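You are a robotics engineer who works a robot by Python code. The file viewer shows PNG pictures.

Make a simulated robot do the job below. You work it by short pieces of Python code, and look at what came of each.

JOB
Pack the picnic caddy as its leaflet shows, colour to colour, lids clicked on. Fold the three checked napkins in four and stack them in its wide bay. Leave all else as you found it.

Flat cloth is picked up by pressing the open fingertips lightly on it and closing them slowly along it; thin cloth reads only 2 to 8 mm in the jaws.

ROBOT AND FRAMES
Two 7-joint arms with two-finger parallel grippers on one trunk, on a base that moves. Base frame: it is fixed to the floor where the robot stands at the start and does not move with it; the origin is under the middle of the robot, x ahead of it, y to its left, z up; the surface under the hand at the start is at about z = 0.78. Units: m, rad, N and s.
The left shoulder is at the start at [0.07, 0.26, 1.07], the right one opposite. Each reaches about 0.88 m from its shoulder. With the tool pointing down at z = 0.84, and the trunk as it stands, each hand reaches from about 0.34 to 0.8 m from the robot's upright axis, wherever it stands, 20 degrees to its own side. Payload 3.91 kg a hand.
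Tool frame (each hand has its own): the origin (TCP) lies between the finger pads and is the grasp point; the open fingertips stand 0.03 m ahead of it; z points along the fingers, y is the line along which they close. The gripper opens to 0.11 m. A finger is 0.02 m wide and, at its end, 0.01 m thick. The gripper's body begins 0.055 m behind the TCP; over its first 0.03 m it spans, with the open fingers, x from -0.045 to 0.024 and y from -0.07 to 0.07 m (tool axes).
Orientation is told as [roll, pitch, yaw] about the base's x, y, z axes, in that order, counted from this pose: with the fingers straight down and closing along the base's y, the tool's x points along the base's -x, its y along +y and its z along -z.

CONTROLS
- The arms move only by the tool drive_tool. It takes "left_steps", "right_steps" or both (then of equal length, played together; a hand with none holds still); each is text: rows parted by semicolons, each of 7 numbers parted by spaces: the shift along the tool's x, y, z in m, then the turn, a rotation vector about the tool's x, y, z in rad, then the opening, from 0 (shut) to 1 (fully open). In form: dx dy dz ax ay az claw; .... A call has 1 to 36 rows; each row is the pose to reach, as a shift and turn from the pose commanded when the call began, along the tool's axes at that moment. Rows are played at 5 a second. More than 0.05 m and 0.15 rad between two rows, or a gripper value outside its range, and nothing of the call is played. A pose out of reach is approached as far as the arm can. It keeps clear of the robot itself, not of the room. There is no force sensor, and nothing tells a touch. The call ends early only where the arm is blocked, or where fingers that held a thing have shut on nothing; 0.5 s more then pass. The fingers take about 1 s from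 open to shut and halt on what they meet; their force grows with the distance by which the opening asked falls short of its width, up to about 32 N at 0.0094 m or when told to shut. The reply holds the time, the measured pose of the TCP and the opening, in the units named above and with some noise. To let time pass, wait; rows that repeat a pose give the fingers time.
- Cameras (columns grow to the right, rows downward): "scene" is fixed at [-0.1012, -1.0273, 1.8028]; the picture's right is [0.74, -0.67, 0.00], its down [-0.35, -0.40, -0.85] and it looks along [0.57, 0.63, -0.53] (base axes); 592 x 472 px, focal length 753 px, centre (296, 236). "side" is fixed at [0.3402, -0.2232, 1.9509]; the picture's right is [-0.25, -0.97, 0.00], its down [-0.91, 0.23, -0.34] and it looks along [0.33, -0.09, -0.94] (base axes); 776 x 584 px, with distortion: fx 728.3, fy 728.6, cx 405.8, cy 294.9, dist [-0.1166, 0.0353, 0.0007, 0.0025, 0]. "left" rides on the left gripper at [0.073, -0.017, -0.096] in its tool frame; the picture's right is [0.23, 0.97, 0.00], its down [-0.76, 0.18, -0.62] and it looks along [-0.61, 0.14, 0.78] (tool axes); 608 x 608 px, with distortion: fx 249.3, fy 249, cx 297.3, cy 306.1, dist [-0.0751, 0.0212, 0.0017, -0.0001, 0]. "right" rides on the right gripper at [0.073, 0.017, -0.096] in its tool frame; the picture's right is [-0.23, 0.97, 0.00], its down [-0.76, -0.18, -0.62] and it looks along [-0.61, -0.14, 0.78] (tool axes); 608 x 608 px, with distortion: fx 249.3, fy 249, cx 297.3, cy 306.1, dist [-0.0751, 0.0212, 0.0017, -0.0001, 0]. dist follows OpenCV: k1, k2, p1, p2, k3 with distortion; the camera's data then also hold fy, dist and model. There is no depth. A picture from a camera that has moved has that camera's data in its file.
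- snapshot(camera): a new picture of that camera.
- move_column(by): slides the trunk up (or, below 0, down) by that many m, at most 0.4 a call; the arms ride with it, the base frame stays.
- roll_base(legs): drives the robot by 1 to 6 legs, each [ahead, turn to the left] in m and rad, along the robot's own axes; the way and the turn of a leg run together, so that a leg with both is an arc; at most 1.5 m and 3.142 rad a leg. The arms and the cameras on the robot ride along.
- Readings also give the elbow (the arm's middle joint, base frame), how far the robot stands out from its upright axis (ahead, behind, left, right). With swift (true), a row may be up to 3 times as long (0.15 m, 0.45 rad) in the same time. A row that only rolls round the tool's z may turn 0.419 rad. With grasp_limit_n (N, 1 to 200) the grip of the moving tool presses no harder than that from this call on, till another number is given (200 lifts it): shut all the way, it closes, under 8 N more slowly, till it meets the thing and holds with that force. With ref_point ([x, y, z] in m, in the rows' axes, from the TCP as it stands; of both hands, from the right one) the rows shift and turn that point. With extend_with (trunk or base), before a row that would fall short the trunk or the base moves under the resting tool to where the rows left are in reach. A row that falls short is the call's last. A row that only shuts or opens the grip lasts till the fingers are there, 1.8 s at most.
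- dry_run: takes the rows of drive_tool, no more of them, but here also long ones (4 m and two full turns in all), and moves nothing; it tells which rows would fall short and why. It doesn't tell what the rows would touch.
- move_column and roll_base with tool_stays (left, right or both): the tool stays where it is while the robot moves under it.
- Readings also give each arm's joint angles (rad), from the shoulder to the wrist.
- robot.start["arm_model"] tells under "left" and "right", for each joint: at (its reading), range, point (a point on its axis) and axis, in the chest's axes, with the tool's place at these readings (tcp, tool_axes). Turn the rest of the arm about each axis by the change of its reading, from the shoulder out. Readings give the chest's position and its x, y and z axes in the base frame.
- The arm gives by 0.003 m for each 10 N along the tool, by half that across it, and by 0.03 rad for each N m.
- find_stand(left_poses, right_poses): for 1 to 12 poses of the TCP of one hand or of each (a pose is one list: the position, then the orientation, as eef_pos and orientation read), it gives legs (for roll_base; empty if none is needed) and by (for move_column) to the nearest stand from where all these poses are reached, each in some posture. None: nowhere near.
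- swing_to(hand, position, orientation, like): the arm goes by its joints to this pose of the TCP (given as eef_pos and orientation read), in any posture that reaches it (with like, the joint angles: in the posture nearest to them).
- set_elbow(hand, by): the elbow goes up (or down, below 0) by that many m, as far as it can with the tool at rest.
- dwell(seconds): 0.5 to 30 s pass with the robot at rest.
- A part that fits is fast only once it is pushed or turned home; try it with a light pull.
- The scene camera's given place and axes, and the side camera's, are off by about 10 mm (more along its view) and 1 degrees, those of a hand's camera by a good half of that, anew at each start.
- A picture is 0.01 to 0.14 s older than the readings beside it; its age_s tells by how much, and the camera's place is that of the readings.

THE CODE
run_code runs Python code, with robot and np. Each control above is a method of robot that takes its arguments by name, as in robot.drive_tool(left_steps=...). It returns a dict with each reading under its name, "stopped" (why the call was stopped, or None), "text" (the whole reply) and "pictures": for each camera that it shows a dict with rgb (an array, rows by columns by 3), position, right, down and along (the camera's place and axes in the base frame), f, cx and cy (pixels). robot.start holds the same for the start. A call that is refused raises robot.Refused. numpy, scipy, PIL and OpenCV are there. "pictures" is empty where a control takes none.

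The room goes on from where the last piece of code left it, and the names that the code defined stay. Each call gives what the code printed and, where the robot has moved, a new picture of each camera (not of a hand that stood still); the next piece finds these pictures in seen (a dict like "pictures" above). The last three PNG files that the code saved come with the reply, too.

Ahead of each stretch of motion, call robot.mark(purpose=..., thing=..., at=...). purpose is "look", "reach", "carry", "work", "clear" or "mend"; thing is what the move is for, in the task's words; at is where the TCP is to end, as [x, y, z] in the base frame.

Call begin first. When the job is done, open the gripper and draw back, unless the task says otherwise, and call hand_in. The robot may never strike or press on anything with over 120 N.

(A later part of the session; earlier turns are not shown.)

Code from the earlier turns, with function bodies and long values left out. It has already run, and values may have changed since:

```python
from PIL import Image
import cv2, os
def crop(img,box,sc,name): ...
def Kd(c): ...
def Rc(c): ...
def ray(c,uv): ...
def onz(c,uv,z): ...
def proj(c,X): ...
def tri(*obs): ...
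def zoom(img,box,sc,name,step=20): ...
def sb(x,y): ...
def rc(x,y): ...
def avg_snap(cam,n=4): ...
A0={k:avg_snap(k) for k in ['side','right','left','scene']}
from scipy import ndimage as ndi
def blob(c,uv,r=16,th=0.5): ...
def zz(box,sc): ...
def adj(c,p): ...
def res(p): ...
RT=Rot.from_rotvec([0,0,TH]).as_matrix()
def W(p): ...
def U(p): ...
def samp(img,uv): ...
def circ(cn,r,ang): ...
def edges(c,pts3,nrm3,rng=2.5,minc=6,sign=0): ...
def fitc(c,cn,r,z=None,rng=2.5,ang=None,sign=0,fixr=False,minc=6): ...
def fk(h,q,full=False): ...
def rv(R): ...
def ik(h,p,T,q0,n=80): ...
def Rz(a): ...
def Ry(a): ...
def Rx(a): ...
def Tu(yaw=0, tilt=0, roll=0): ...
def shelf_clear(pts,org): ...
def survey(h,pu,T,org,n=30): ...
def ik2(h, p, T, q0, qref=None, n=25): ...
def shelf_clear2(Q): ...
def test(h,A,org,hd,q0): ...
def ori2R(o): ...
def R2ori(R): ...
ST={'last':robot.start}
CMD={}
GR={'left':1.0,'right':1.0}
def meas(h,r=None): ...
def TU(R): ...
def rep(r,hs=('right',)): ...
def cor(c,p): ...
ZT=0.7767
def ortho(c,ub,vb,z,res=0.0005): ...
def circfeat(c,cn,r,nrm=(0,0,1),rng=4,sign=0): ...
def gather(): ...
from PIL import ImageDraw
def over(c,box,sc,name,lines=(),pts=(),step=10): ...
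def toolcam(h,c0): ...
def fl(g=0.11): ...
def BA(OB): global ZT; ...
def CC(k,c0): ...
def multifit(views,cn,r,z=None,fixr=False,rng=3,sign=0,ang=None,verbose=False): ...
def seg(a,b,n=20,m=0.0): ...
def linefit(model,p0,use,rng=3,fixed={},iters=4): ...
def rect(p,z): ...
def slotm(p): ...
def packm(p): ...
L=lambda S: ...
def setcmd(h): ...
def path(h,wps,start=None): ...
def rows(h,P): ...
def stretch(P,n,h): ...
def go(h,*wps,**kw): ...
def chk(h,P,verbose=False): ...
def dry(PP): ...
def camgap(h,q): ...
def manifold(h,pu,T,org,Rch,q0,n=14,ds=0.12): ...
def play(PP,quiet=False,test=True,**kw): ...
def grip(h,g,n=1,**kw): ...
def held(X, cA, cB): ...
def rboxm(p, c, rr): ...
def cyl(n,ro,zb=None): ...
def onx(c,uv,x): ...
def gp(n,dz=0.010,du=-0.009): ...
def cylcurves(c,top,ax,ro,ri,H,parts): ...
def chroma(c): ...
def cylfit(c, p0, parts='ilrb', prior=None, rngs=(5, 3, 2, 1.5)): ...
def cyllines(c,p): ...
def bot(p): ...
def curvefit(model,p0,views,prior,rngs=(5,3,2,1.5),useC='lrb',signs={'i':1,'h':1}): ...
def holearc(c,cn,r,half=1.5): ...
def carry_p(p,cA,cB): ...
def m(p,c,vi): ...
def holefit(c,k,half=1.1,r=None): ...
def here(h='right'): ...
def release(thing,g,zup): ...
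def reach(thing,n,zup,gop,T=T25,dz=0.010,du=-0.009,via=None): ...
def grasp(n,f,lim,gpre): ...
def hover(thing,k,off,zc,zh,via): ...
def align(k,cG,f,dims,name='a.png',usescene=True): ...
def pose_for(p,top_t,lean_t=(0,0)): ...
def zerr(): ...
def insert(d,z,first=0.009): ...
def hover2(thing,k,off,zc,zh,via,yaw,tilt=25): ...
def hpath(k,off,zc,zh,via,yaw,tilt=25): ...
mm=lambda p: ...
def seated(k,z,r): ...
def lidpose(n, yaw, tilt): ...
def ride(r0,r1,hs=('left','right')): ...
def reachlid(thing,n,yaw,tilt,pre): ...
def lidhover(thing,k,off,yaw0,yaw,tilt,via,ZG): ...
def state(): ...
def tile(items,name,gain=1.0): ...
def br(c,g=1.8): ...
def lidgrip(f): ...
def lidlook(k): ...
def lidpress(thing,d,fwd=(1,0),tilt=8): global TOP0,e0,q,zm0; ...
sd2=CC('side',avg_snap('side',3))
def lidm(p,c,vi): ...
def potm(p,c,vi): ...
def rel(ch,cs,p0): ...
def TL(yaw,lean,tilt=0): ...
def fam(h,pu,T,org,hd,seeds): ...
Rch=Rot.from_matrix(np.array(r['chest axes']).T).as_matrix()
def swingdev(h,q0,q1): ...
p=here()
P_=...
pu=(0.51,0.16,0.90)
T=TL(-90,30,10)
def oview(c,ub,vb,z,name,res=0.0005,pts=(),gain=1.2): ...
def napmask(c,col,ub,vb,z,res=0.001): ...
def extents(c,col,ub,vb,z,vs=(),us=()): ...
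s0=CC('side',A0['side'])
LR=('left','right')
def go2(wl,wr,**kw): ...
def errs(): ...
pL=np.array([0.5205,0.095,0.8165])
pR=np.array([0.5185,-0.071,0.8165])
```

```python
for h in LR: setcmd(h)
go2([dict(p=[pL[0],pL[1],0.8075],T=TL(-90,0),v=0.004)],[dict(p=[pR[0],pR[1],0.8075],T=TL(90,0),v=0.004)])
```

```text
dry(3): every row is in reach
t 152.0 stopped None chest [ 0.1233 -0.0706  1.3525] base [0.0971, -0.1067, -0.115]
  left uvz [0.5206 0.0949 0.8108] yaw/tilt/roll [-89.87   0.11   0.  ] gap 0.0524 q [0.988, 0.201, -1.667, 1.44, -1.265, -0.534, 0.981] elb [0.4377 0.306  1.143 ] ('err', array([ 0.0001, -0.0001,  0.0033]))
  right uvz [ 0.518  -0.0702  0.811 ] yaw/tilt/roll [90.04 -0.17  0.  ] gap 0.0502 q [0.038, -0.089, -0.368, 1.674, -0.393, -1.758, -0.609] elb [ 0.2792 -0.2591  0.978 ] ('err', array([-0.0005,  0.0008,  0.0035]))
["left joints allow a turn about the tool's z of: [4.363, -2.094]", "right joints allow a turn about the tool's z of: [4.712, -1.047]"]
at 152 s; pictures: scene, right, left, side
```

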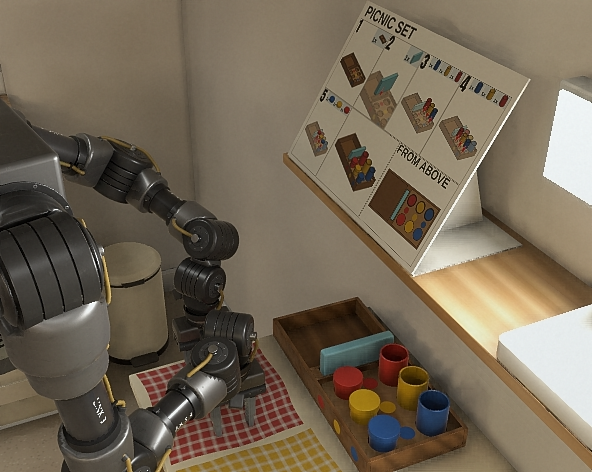

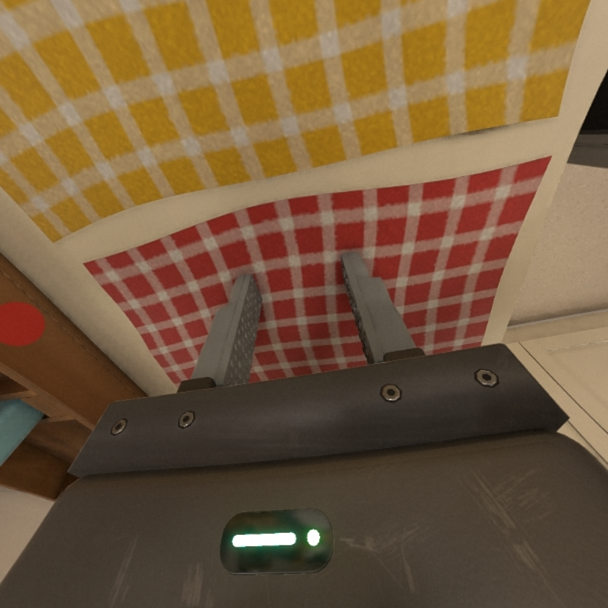

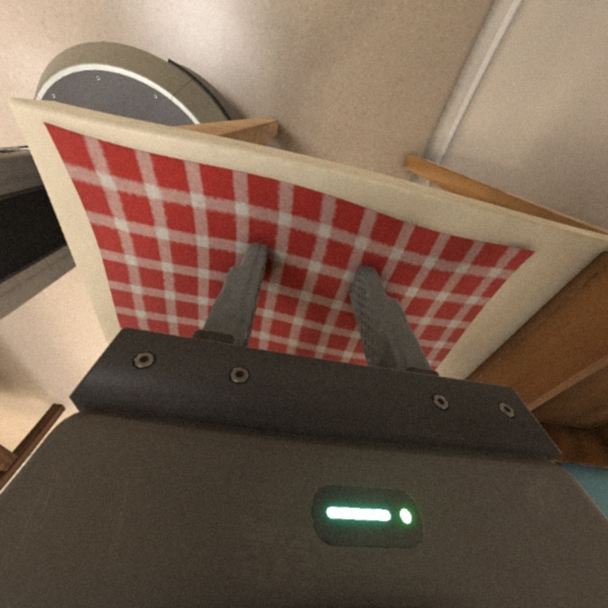

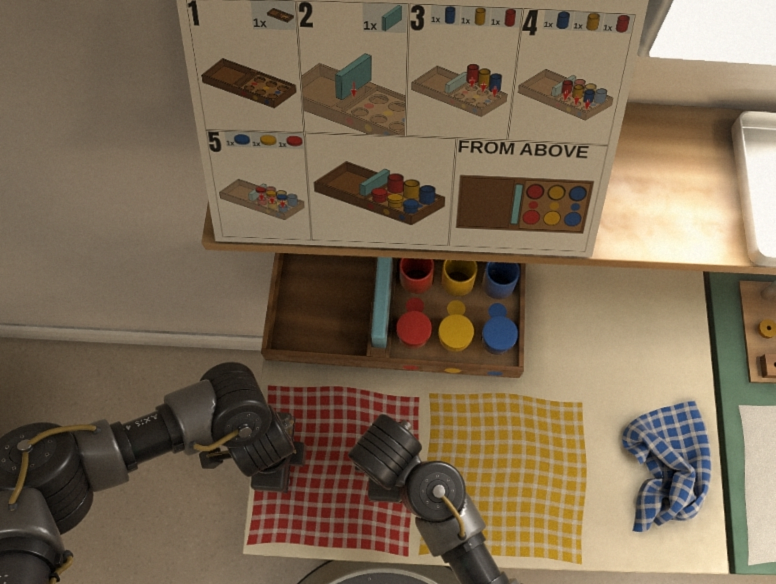

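```python
robot.mark(purpose='work',thing='red napkin',at=W([pR[0],pR[1],0.81]).tolist())
def closerows(h,z,n=9):
    p,R=CMD[h]; p2=np.r_[p[:2],z]; g0=GR[h]
    return [(p2,R,g0*(1-(i+1)/n)) for i in range(n)]+[(p2,R,0.0)]
play({h:closerows(h,0.8090) for h in LR},test=False,grasp_limit_n=200)
```

```text
t 160.5 stopped None chest [ 0.1237 -0.0703  1.3523] base [0.0971, -0.1067, -0.115]
  left uvz [0.5207 0.0951 0.8109] yaw/tilt/roll [-89.98   0.17   0.23] gap 0.0019 q [0.988, 0.204, -1.665, 1.445, -1.264, -0.536, 0.981] elb [0.4374 0.3069 1.142 ] ('err', array([0.0002, 0.0001, 0.0019]))
  right uvz [ 0.5177 -0.0701  0.8112] yaw/tilt/roll [90.04 -0.11 -0.17] gap 0.0073 q [0.035, -0.086, -0.37, 1.679, -0.393, -1.756, -0.607] elb [ 0.2782 -0.2594  0.978 ] ('err', array([-0.0008,  0.0009,  0.0022]))
["left joints allow a turn about the tool's z of: [4.363, -2.094]", "right joints allow a turn about the tool's z of: [4.712, -1.047]"]
at 161 s; pictures: scene, right, left, side
```

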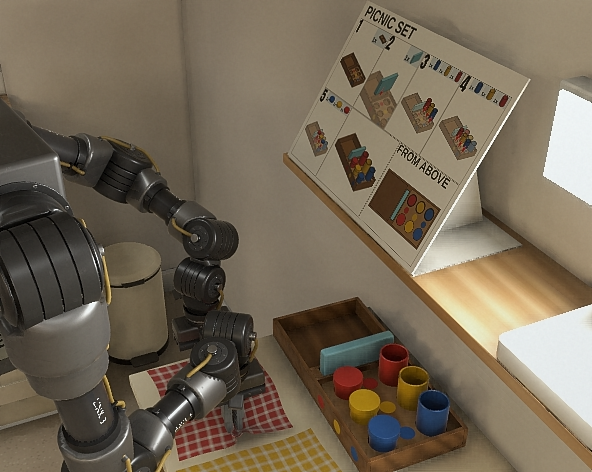

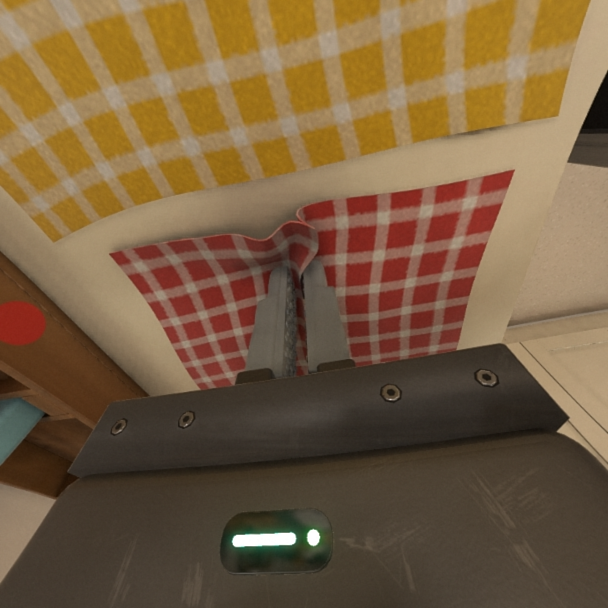

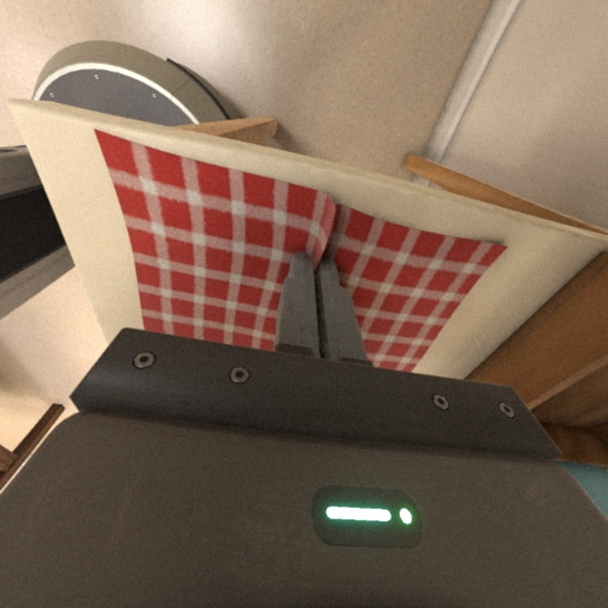

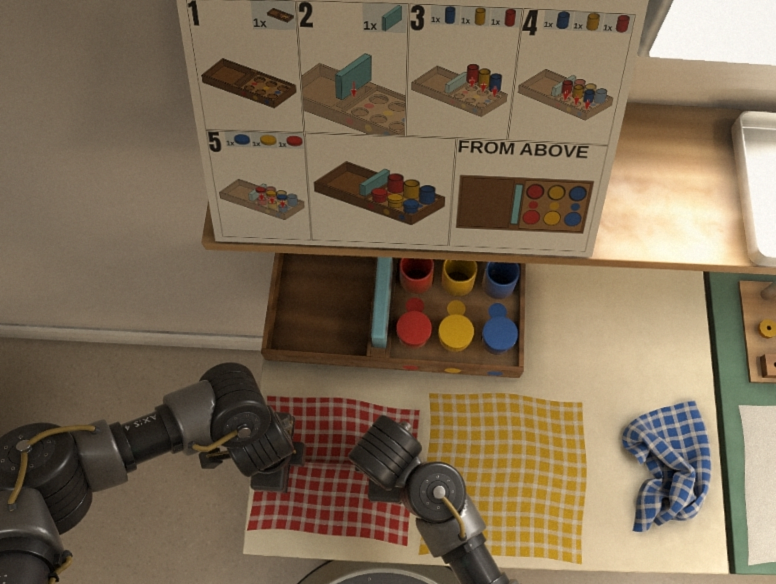

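```python
def both(wps,vL,vR,uL=0,uR=0):
    wl=[dict(w,p=(w['p'][0]+uL,vL,w['p'][1]),T=TL(-90,w['lean'])) for w in wps]; wr=[dict(w,p=(w['p'][0]+uR,vR,w['p'][1]),T=TL(90,w['lean'])) for w in wps]
    return {'left':path('left',wl),'right':path('right',wr)}
PP=both([dict(p=(0.53,0.885),lean=8,v=0.018,r=0.04),dict(p=(0.625,0.928),lean=18,v=0.022)],0.096,-0.072)
for h in LR: chk(h,PP[h])
robot.mark(purpose='work',thing='red napkin',at=W([0.625,-0.072,0.928]).tolist())
play(PP)
zoom(avg_snap('scene',2)['rgb'],(170,300,350,472),5,'a.png')
```

```text
rows 10 bad [] margin 0.29 shelf 0.076 elbow z 1.17
rows 10 bad [] margin 0.13 shelf 0.105 elbow z 0.98
dry(10): every row is in reach
t 163.4 stopped None chest [ 0.1247 -0.0704  1.3527] base [0.0971, -0.1067, -0.115]
  left uvz [0.6251 0.0956 0.9285] yaw/tilt/roll [-90.27  -0.    17.88] gap 0.0019 q [1.299, 0.204, -1.766, 1.606, -1.19, -0.562, 1.129] elb [0.4845 0.3174 1.246 ] ('err', array([ 0.0001, -0.0004,  0.0005]))
  right uvz [ 0.6247 -0.0723  0.9273] yaw/tilt/roll [ 90.04  -0.23 -17.99] gap 0.0017 q [0.264, 0.021, -0.501, 1.84, -0.236, -1.829, -0.648] elb [ 0.3661 -0.2796  0.994 ] ('err', array([-0.0003, -0.0003, -0.0007]))
["left joints allow a turn about the tool's z of: [4.538, -1.92]", "right joints allow a turn about the tool's z of: [0.0, -1.92]"]
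at 165 s; pictures: scene, right, left, side, a.png
```

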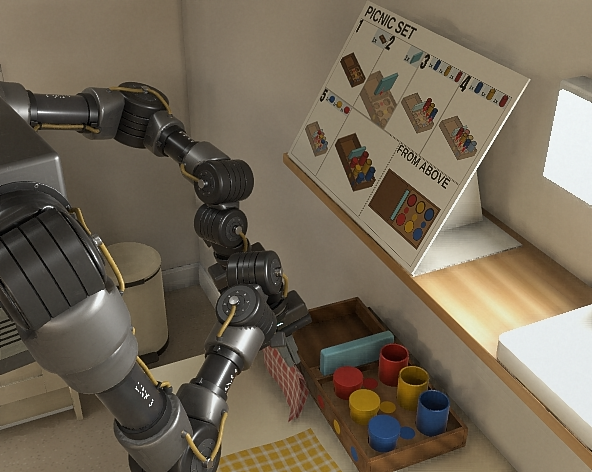

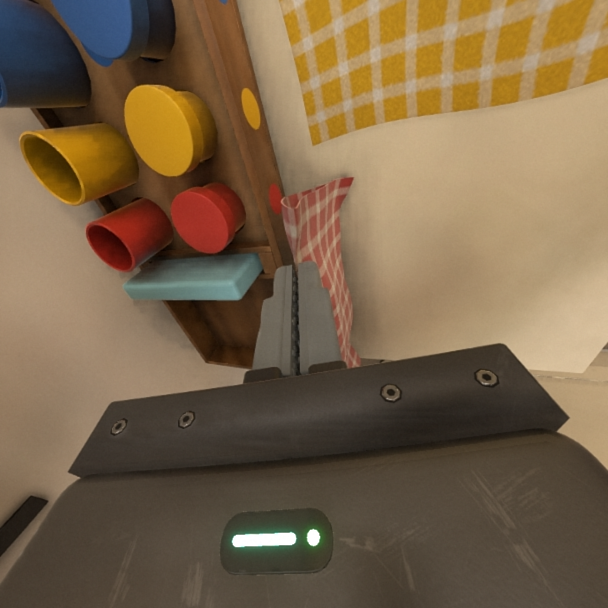

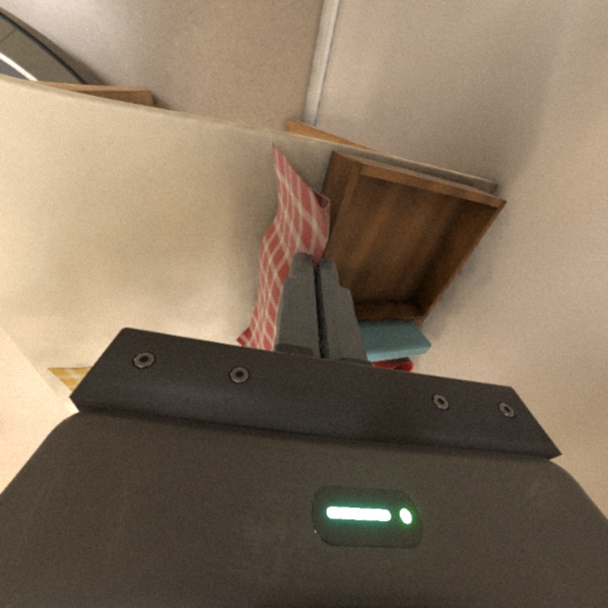

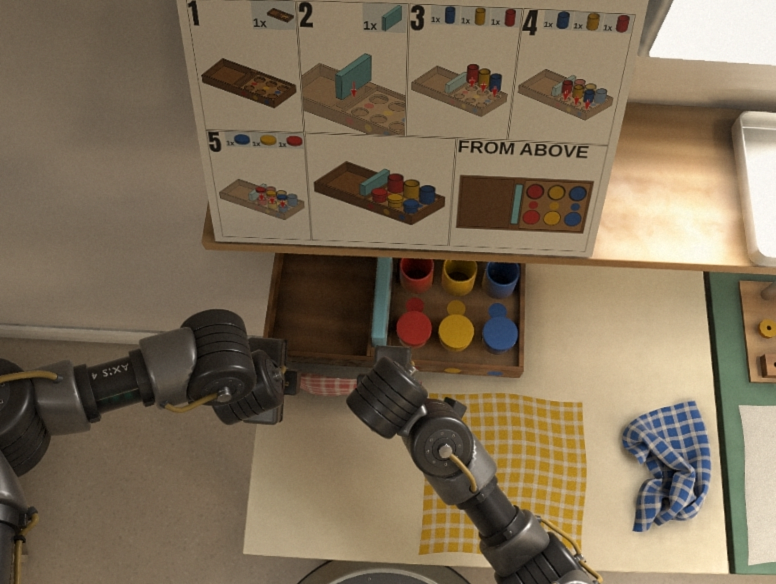

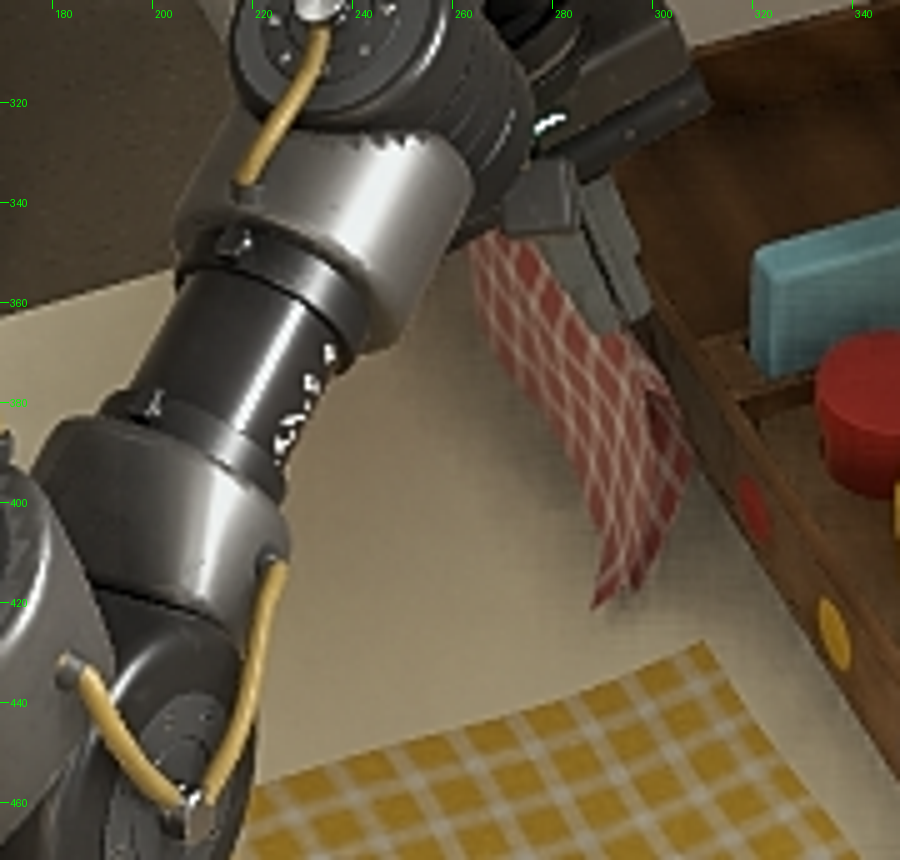

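```python
cr=CC('right',seen['right']); cs=CC('scene',seen['scene']); print(tri((cr,(353,177)),(cs,(287.8,421.3)))[1],U(tri((cr,(353,177)),(cs,(287.8,421.3)))[0]))
PP=both([dict(p=(0.595,0.915),lean=19,v=0.015,r=0.02),dict(p=(0.51,0.832),lean=24,v=0.018,r=0.02),dict(p=(0.485,0.822),lean=25,v=0.012)],0.096,-0.072)
robot.mark(purpose='work',thing='red napkin',at=W([0.485,-0.072,0.822]).tolist())
play(PP)
```

```text
[0.0005, 0.0005] [ 0.6169 -0.0949  0.7785]
dry(12): every row is in reach
t 167.6 stopped None chest [ 0.1247 -0.0706  1.3523] base [0.0971, -0.1067, -0.115]
  left uvz [0.4847 0.0964 0.8226] yaw/tilt/roll [-90.16  -0.23  24.92] gap 0.0019 q [1.025, 0.276, -1.99, 1.848, -0.953, -1.073, 1.182] elb [0.4298 0.336  1.149 ] ('err', array([-0.0003,  0.0004,  0.0006]))
  right uvz [ 0.4844 -0.0715  0.822 ] yaw/tilt/roll [ 89.7   -0.11 -24.58] gap 0.0017 q [0.339, 0.337, -1.292, 1.876, -0.243, -1.618, 0.168] elb [ 0.392  -0.3796  1.009 ] ('err', array([-0.0006,  0.0005,  0.    ]))
["left joints allow a turn about the tool's z of: [4.538, -5.236]", "right joints allow a turn about the tool's z of: [3.84, -3.84]"]
at 168 s; pictures: scene, right, left, side
```

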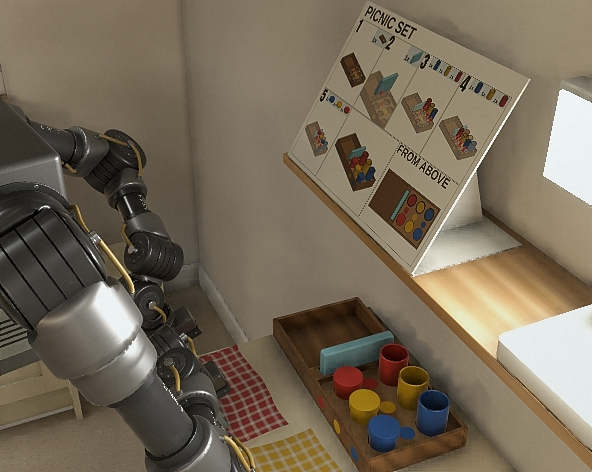

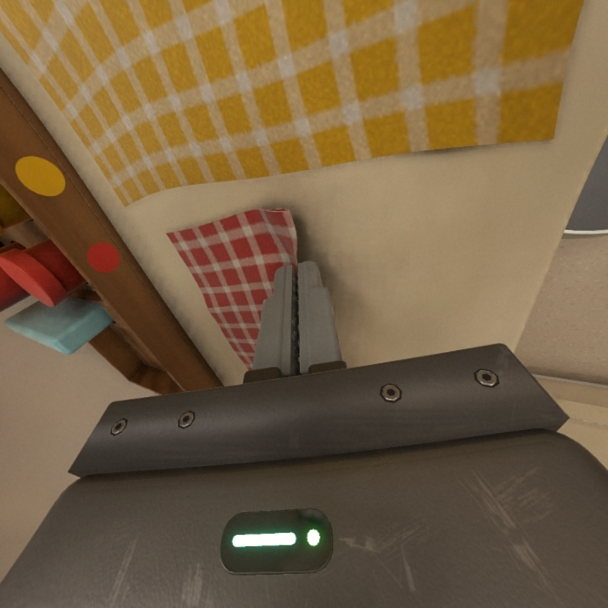

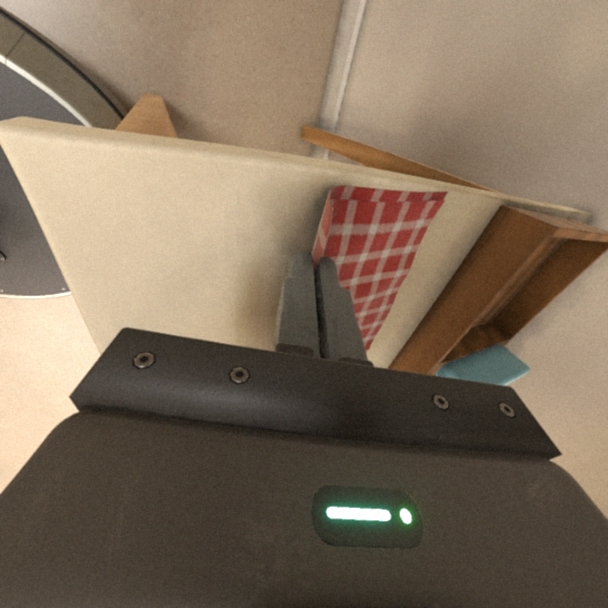

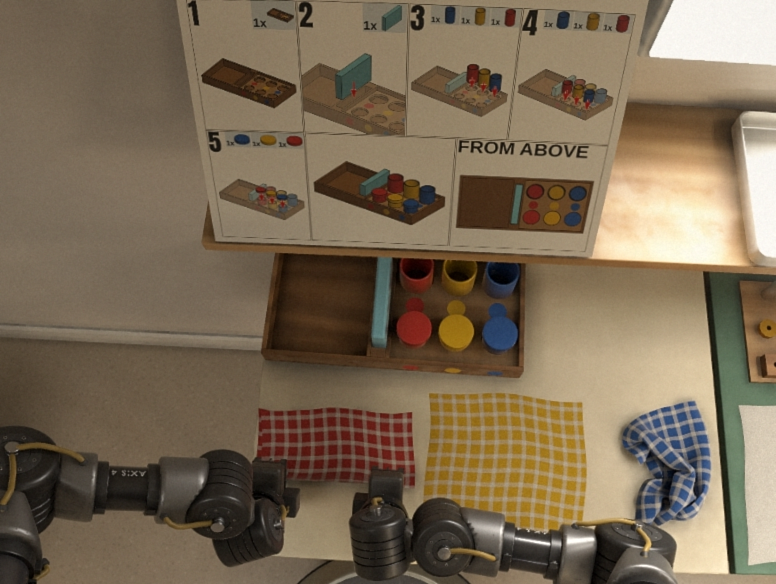

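```python
robot.mark(purpose='clear',thing='red napkin',at=W([0.49,-0.10,0.87]).tolist())
go2([dict(p=(0.482,0.096,0.824),g=0.028,n=3)],[dict(p=(0.482,-0.072,0.824),g=0.028,n=3)],quiet=True,test=False)
go2([dict(p=(0.47,0.097,0.85),v=0.015,r=0.015),dict(p=(0.50,0.21,0.89),T=TL(-70,25),g=0.05)],[dict(p=(0.47,-0.073,0.85),v=0.015,r=0.015),dict(p=(0.51,-0.085,0.875),T=TL(55,20),g=0.05)])
sA=CC('side',avg_snap('side',3)); oview(sA,(0.44,0.66),(-0.14,0.17),ZT+.003,'a.png',0.0004)
extents(sA,'red',(0.44,0.66),(-0.125,0.17),ZT+.003,(0.12,0.06,0.015,-0.03),(0.50,0.54,0.59))
```

```text
["left joints allow a turn about the tool's z of: [4.538, -5.236]", "right joints allow a turn about the tool's z of: [3.665, -3.84]"]
dry(8): every row is in reach
t 171.2 stopped None chest [ 0.1246 -0.0702  1.3509] base [0.0971, -0.1067, -0.115]
  left uvz [0.5001 0.2108 0.8901] yaw/tilt/roll [-71.99   8.31  23.78] gap 0.0512 q [1.124, 0.644, -1.854, 2.073, -0.953, -0.965, 1.321] elb [0.3786 0.455  1.2051] ('err', array([0.0001, 0.0008, 0.0001]))
  right uvz [ 0.5095 -0.0846  0.8749] yaw/tilt/roll [ 56.52  11.12 -16.33] gap 0.05 q [0.195, 0.286, -0.984, 2.016, 0.003, -1.758, 0.239] elb [ 0.349  -0.3739  0.991 ] ('err', array([-0.0005,  0.0004, -0.0001]))
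["left joints allow a turn about the tool's z of: [4.538, -1.745]", "right joints allow a turn about the tool's z of: [3.142, -3.665]"]
area 0.024041999999999997
 v 0.12 u 0.488..0.600 mid 0.5440
 v 0.06 u 0.491..0.605 mid 0.5480
 v 0.015 u 0.498..0.612 mid 0.5550
 v -0.03 u 0.500..0.610 mid 0.5550
 u 0.5 v -0.030..0.137 mid 0.0535
 u 0.54 v -0.073..0.140 mid 0.0335
 u 0.59 v -0.101..0.144 mid 0.0215
at 171 s; pictures: scene, right, left, side, a.png
```

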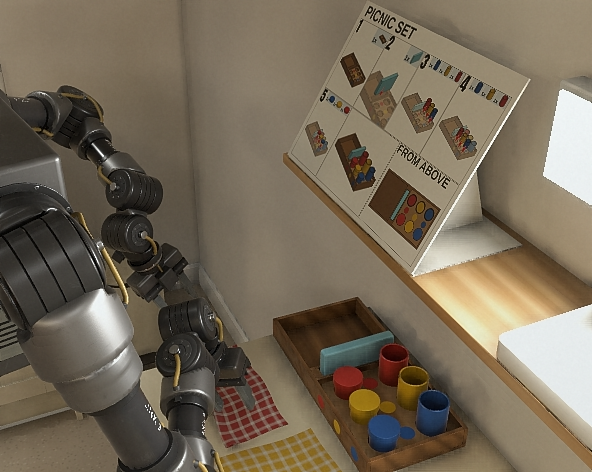

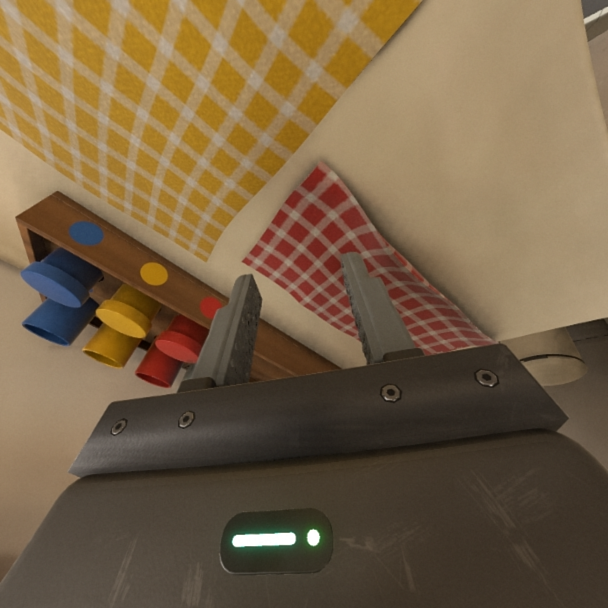

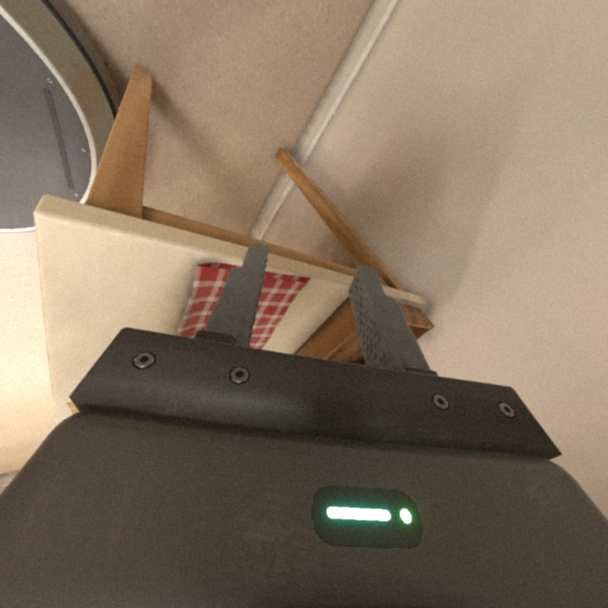

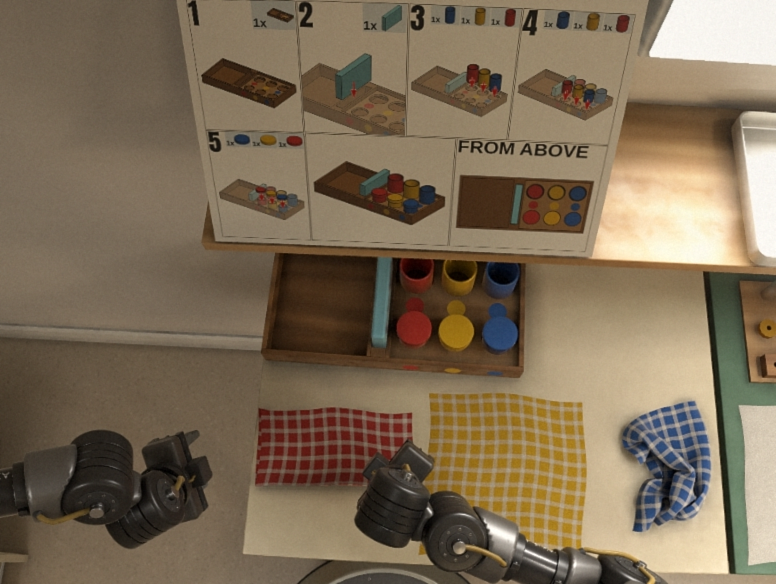

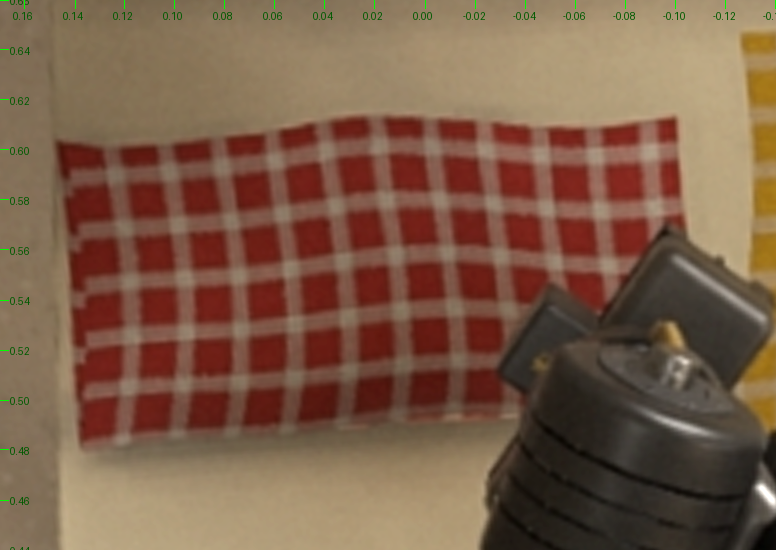

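```python
def baypath(h,pin,yaw0,zs=0.0,vb=0.059,start=None,yawe=None):
    s=1 if h=='right' else -1; ye=yawe or 90*s
    up=[dict(p=(pin[0],pin[1],0.88),T=TL(yaw0,5),v=0.018,r=0.04),dict(p=(pin[0]+0.04,(pin[1]+vb)/2,0.955),T=TL(yaw0+(ye-yaw0)*0.55,28),v=0.025,r=0.04),
        dict(p=(0.70,vb,0.968),T=TL(ye,45),v=0.025,r=0.04),dict(p=(0.835,vb,0.946+zs),T=TL(ye,45),v=0.022)]
    dn=[dict(p=(0.815,vb,0.928+zs),T=TL(ye,44),v=0.012,r=0.015),dict(p=(0.735,vb,0.842+zs),T=TL(ye,34),v=0.016,r=0.02),dict(p=(0.712,vb,0.828+zs),T=TL(ye,30),v=0.01)]
    return up,dn
pin=np.array([0.552,0.018])
for h in LR:
    up,dn=baypath(h,pin,3.5)
    P_=path(h,[dict(p=(pin[0],pin[1],0.85),T=TL(3.5,0),r=0.02),dict(p=(pin[0],pin[1],0.81))]+up+dn)
    print(h); chk(h,P_); dry({h:P_})
```

```text
left
rows 52 bad [] margin 0.17 shelf -0.002 elbow z 1.11
dry(52): every row is in reach
right
rows 49 bad [] margin 0.13 shelf 0.027 elbow z 0.99
dry(49): right hand would fall short: row 6, 7 (row 6: the arm would meet the robot's body; short by 0.035 m and 0.052 rad; another posture of the arm reaches the last pose; with extend_with the robot looks for a place from which the rows are in reach)
at 171 s; pictures: scene, side
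```

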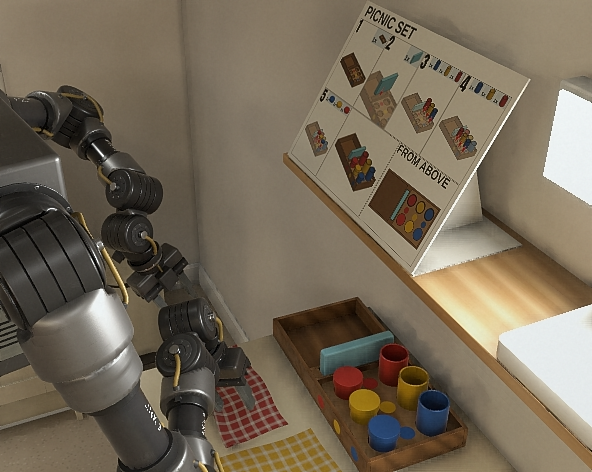

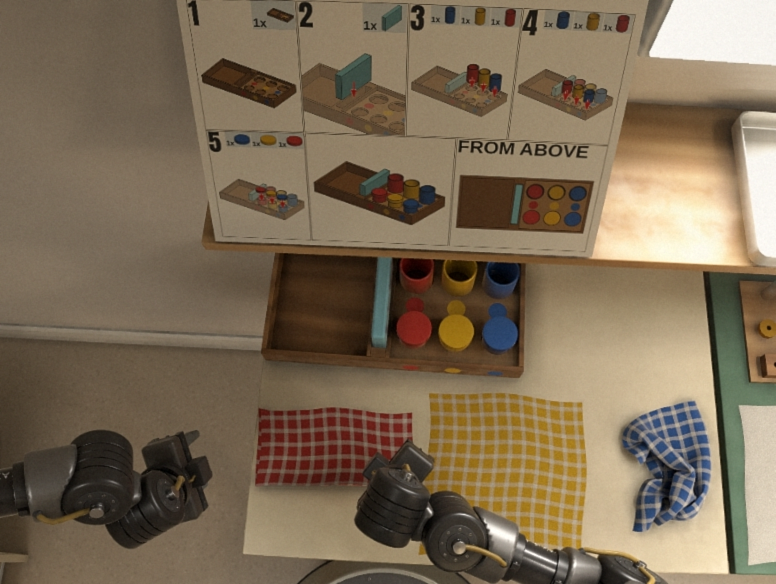

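```python
def baypath(h,pin,yaw0,zs=0.0,vb=0.059,yawe=90):
    up=[dict(p=(pin[0],pin[1],0.825),T=TL(yaw0,1),v=0.012,r=0.01),dict(p=(pin[0]+0.005,pin[1],0.89),T=TL(yaw0,20),v=0.02,r=0.03),dict(p=(pin[0]+0.05,(pin[1]+vb)/2,0.96),T=TL(yaw0+(yawe-yaw0)*0.5,38),v=0.025,r=0.04),
        dict(p=(0.70,vb,0.968),T=TL(yawe,46),v=0.025,r=0.04),dict(p=(0.835,vb,0.946+zs),T=TL(yawe,46),v=0.022)]
    dn=[dict(p=(0.815,vb,0.928+zs),T=TL(yawe,44),v=0.012,r=0.015),dict(p=(0.735,vb,0.842+zs),T=TL(yawe,34),v=0.016,r=0.02),dict(p=(0.712,vb,0.828+zs),T=TL(yawe,30),v=0.01)]
    return up,dn
up,dn=baypath('right',pin,3.5)
app=[dict(p=(pin[0]-0.005,pin[1]-0.01,0.848),T=TL(10,12),g=0.058,r=0.015),dict(p=(pin[0],pin[1],0.819),T=TL(3.5,0),v=0.012)]
P_=path('right',app+[dict(p=(pin[0],pin[1],0.81))]+up+dn); chk('right',P_)
if dry({'right':P_}):
    robot.mark(purpose='reach',thing='red napkin',at=W([pin[0],pin[1],0.811]).tolist())
    go('right',*app)
    setcmd('right'); go('right',dict(p=(pin[0],pin[1],0.8098),T=TL(3.5,0),v=0.004))
```

```text
rows 50 bad [] margin 0.20 shelf 0.025 elbow z 0.99
dry(50): right hand would fall short: row 5, 6 (row 5: the arm would meet the robot's body; short by 0.007 m and 0.052 rad; another posture of the arm reaches the last pose; with extend_with the robot looks for a place from which the rows are in reach)
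at 171 s; pictures: scene, side
```

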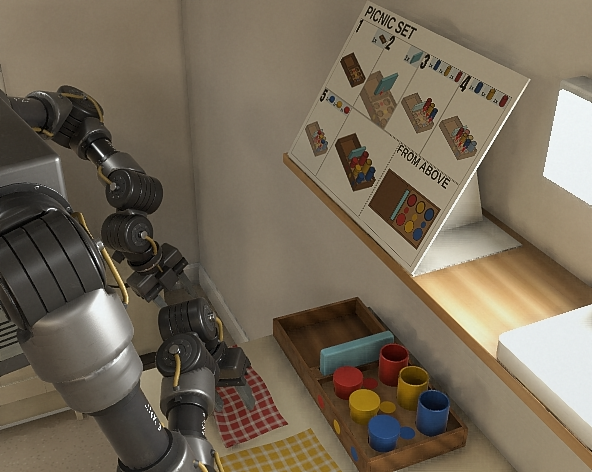

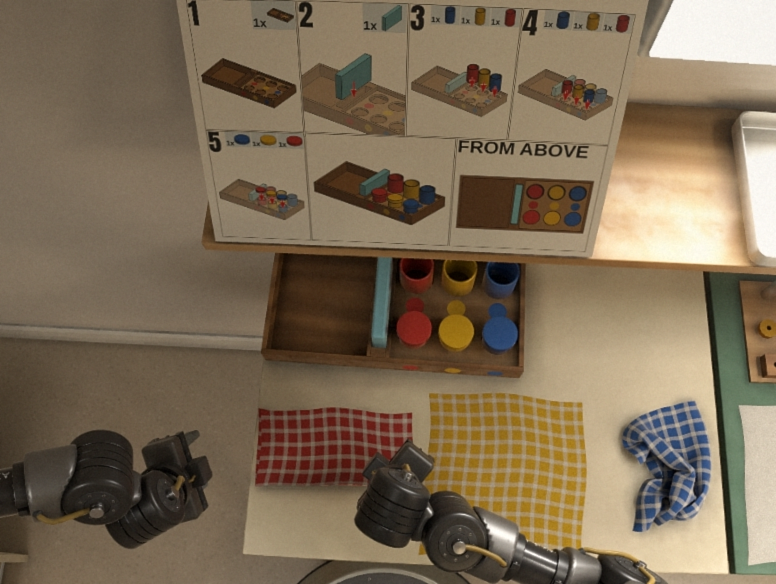

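```python
def slow(P,k,h='right'): return stretch(P,len(P)*k,h)
for lean in (0,4,8):
    for mid in (dict(p=(pin[0]-0.005,pin[1]-0.01,0.84),T=TL(10,14),r=0.015),dict(p=(pin[0],pin[1],0.825),T=TL(60,8),r=0.005)):
        P_=path('right',[mid,dict(p=(pin[0],pin[1],0.819),T=TL(3.5,lean),v=0.012,r=0.002),dict(p=(pin[0],pin[1],0.81))])
        print(lean,end=' '); dry({'right':slow(P_,2)})
r=ST['last']; o=np.array(r['chest position'])
M=manifold('right',(pin[0],pin[1],0.815),TL(3.5,0),o,Rch,[0.2,0,-0.7,1.6,0,-1.7,0.8],n=20,ds=0.2)
for qq in M[::3]: print('    ',qq.round(2),fk('right',qq,True)[2][3].round(2),round(camgap('right',qq)[1],3))
```

```text
0 dry(22): right hand would fall short: row 20, 21, 22 (row 20: the arm would meet the robot's body; short by 0.003 m and 0.035 rad; another posture of the arm reaches the last pose; with extend_with the robot looks for a place from which the rows are in reach)
0 dry(28): right hand would fall short: row 21, 22, 23, 24, 25, 26, 27, 28 (row 21: the arm would meet the robot's body; short by 0.0 m and 0.087 rad; another posture of the arm reaches the last pose; with extend_with the robot looks for a place from which the rows are in reach)
4 dry(22): every row is in reach
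4 dry(28): every row is in reach
8 dry(20): every row is in reach
8 dry(28): every row is in reach
     [ 0.37 -0.28 -0.83  1.13  1.45 -1.66 -0.44] [ 0.22 -0.13 -0.32] 0.089
     [ 0.33 -0.21 -0.85  1.26  1.09 -1.7  -0.08] [ 0.21 -0.16 -0.34] 0.086
     [ 0.28 -0.17 -0.77  1.36  0.64 -1.7   0.29] [ 0.19 -0.18 -0.35] 0.094
     [ 0.25 -0.16 -0.65  1.4   0.17 -1.7   0.64] [ 0.18 -0.18 -0.35] 0.107
     [ 0.24 -0.18 -0.51  1.39 -0.3  -1.7   0.98] [ 0.18 -0.18 -0.35] 0.121
     [ 0.27 -0.21 -0.38  1.33 -0.77 -1.7   1.33] [ 0.2  -0.17 -0.35] 0.136
     [ 0.34 -0.24 -0.3   1.22 -1.2  -1.7   1.71] [ 0.22 -0.16 -0.34] 0.15
at 171 s; pictures: scene, side
```

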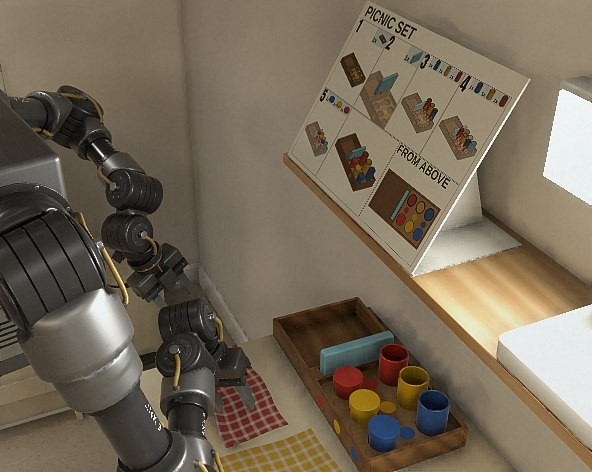

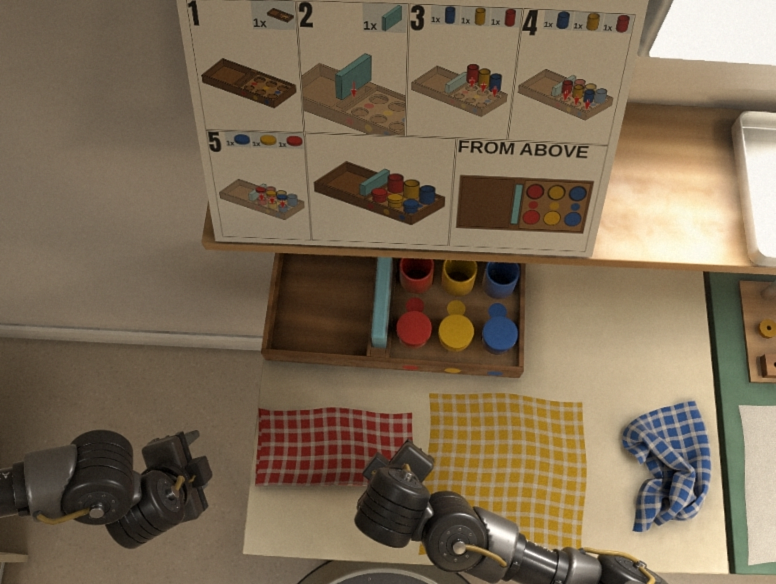

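```python
pin=np.array([0.550,0.018]); LN=4.5
robot.mark(purpose='reach',thing='red napkin',at=W([pin[0],pin[1],0.812]).tolist())
go('right',dict(p=(pin[0]-0.005,pin[1]-0.01,0.845),T=TL(10,14),g=0.058,r=0.015),dict(p=(pin[0],pin[1],0.821),T=Tu(3.5,LN),v=0.012))
setcmd('right'); go('right',dict(p=(pin[0],pin[1],0.8100),T=Tu(3.5,LN),v=0.004))
```

```text
dry(10): every row is in reach
t 174.1 stopped None chest [ 0.1247 -0.0699  1.3509] base [0.0971, -0.1067, -0.115]
  right uvz [0.5494 0.018  0.8209] yaw/tilt/roll [ 3.41  4.3  -0.17] gap 0.0588 q [0.248, -0.115, -0.757, 1.459, 0.264, -1.677, 0.646] elb [ 0.3437 -0.2249  0.995 ] ('err', array([-0.0006,  0.    , -0.0001]))
["right joints allow a turn about the tool's z of: [0.698, -1.222]"]
dry(3): every row is in reach
t 175.4 stopped None chest [ 0.1242 -0.0704  1.351 ] base [0.0971, -0.1067, -0.115]
  right uvz [0.5497 0.0175 0.812 ] yaw/tilt/roll [3.41 4.41 0.  ] gap 0.0551 q [0.241, -0.119, -0.749, 1.433, 0.26, -1.644, 0.639] elb [ 0.3415 -0.2246  0.994 ] ('err', array([-0.0003, -0.0005,  0.002 ]))
["right joints allow a turn about the tool's z of: [0.349, -1.745]"]
at 175 s; pictures: scene, right, side
```

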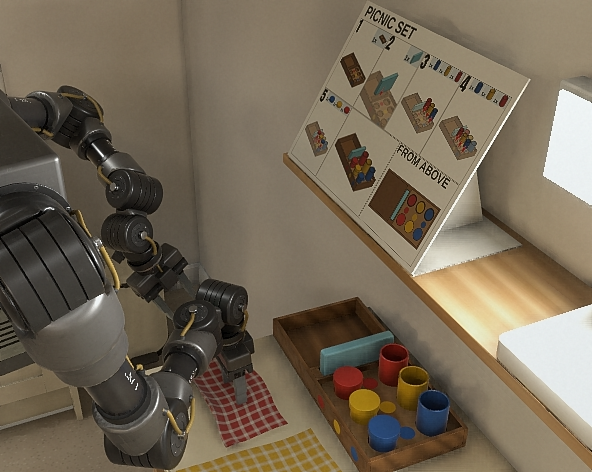

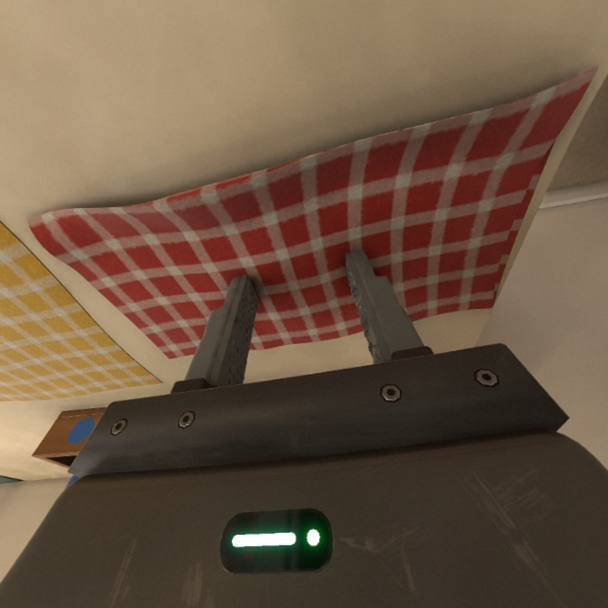

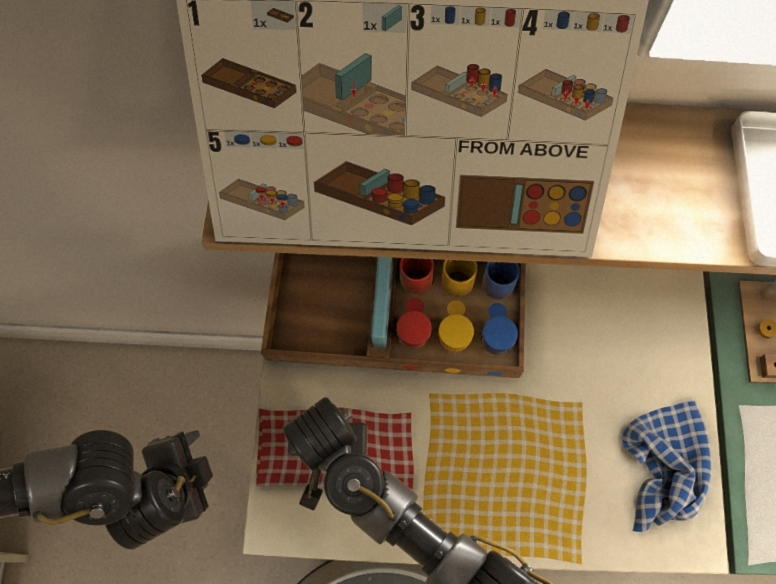

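```python
robot.mark(purpose='work',thing='red napkin',at=W([pin[0],pin[1],0.811]).tolist())
def closerows(h,dz=-0.0006,n=5):
    p,R=CMD[h]; g0=GR[h]
    return [(p+[0,0,dz*(i+1)/n],R,g0*(1-(i+1)/n)) for i in range(n)]+[(p+[0,0,dz],R,0.0)]
play({'right':closerows('right')},test=False)
sA=CC('side',avg_snap('side',2)); oview(sA,(0.44,0.66),(-0.14,0.17),ZT+.003,'a.png',0.0004)
```

```text
t 178.2 stopped None chest [ 0.1243 -0.0701  1.3509] base [0.0971, -0.1067, -0.115]
  right uvz [0.5495 0.0178 0.812 ] yaw/tilt/roll [3.52 4.58 0.23] gap 0.0095 q [0.239, -0.117, -0.749, 1.436, 0.26, -1.641, 0.639] elb [ 0.3405 -0.2249  0.994 ] ('err', array([-0.0005, -0.0002,  0.0026]))
["right joints allow a turn about the tool's z of: [0.349, -1.745]"]
at 178 s; pictures: scene, right, side, a.png
```

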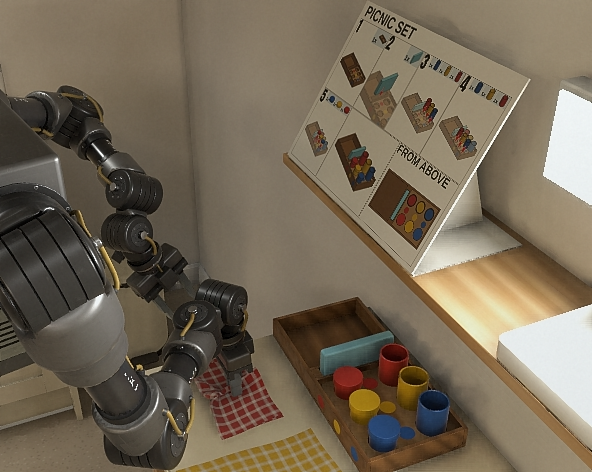

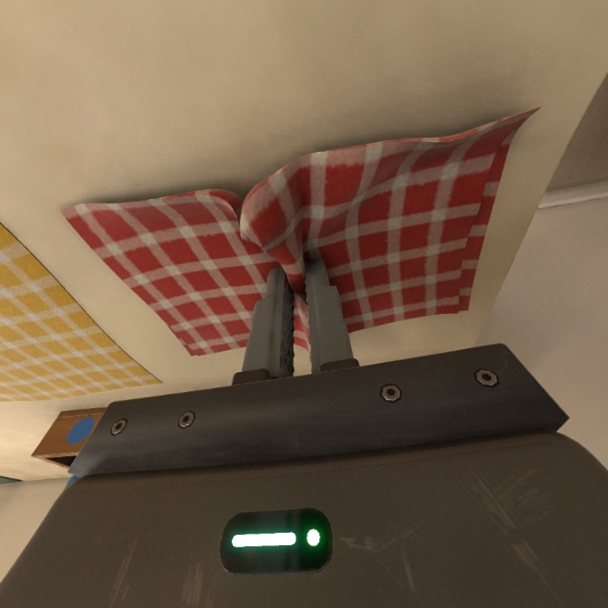

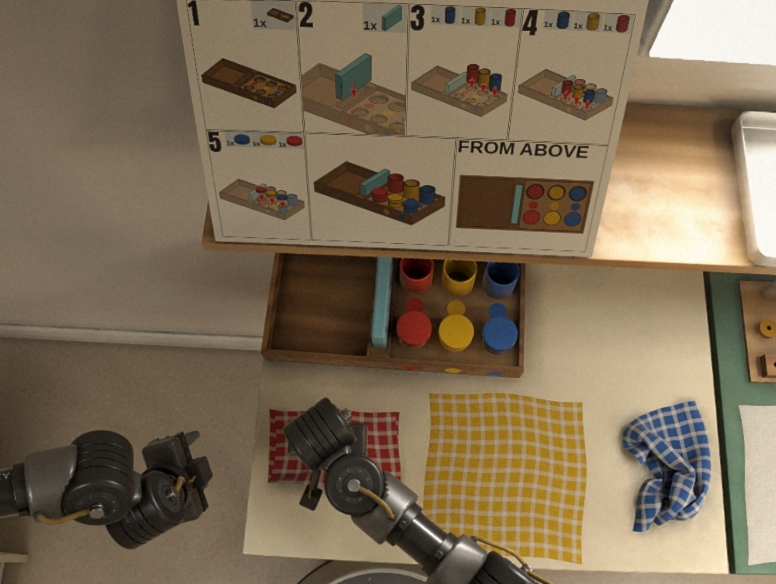

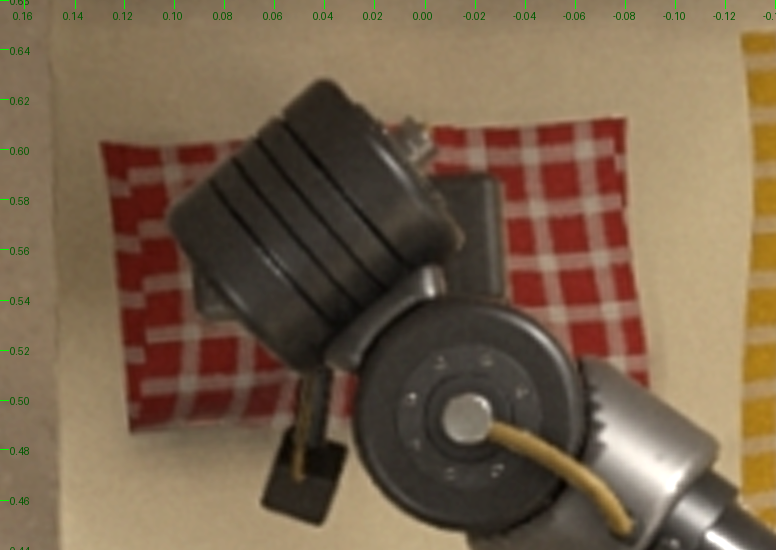

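```python
def baypath(pin,yaw0,zs=0.0,vb=0.059,yawe=90):
    up=[dict(p=(pin[0],pin[1],0.828),T=TL(yaw0,7),v=0.012,r=0.01),dict(p=(pin[0]+0.005,pin[1],0.89),T=TL(yaw0,22),v=0.018,r=0.03),dict(p=(pin[0]+0.035,(pin[1]+vb)/2,0.955),T=TL(yaw0+(yawe-yaw0)*0.5,38),v=0.022,r=0.02),
        dict(p=(0.625,vb,0.968),T=TL(yawe,46),v=0.022)]
    ov=[dict(p=(0.72,vb,0.968),T=TL(yawe,46),v=0.025,r=0.04),dict(p=(0.835,vb,0.948+zs),T=TL(yawe,46),v=0.022)]
    dn=[dict(p=(0.815,vb,0.928+zs),T=TL(yawe,44),v=0.012,r=0.015),dict(p=(0.735,vb,0.842+zs),T=TL(yawe,34),v=0.016,r=0.02),dict(p=(0.712,vb,0.828+zs),T=TL(yawe,30),v=0.01)]
    return up,ov,dn
up,ov,dn=baypath(pin,3.5)
robot.mark(purpose='carry',thing='red napkin',at=W([0.712,0.059,0.828]).tolist())
go('right',*up)
zoom(avg_snap('scene',2)['rgb'],(170,260,350,440),4,'a.png')
```

```text
dry(19): every row is in reach
t 182.5 stopped None chest [ 0.1248 -0.0699  1.3509] base [0.0971, -0.1067, -0.115]
  right uvz [0.6249 0.0582 0.9685] yaw/tilt/roll [ 89.7   -0.11 -45.89] gap 0.0095 q [0.759, 0.059, -1.353, 1.676, -0.258, -1.763, 0.185] elb [ 0.5046 -0.2493  1.08  ] ('err', array([-0.0001, -0.0008,  0.0005]))
["right joints allow a turn about the tool's z of: [3.84, -0.349]"]
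at 183 s; pictures: scene, right, side, a.png
```

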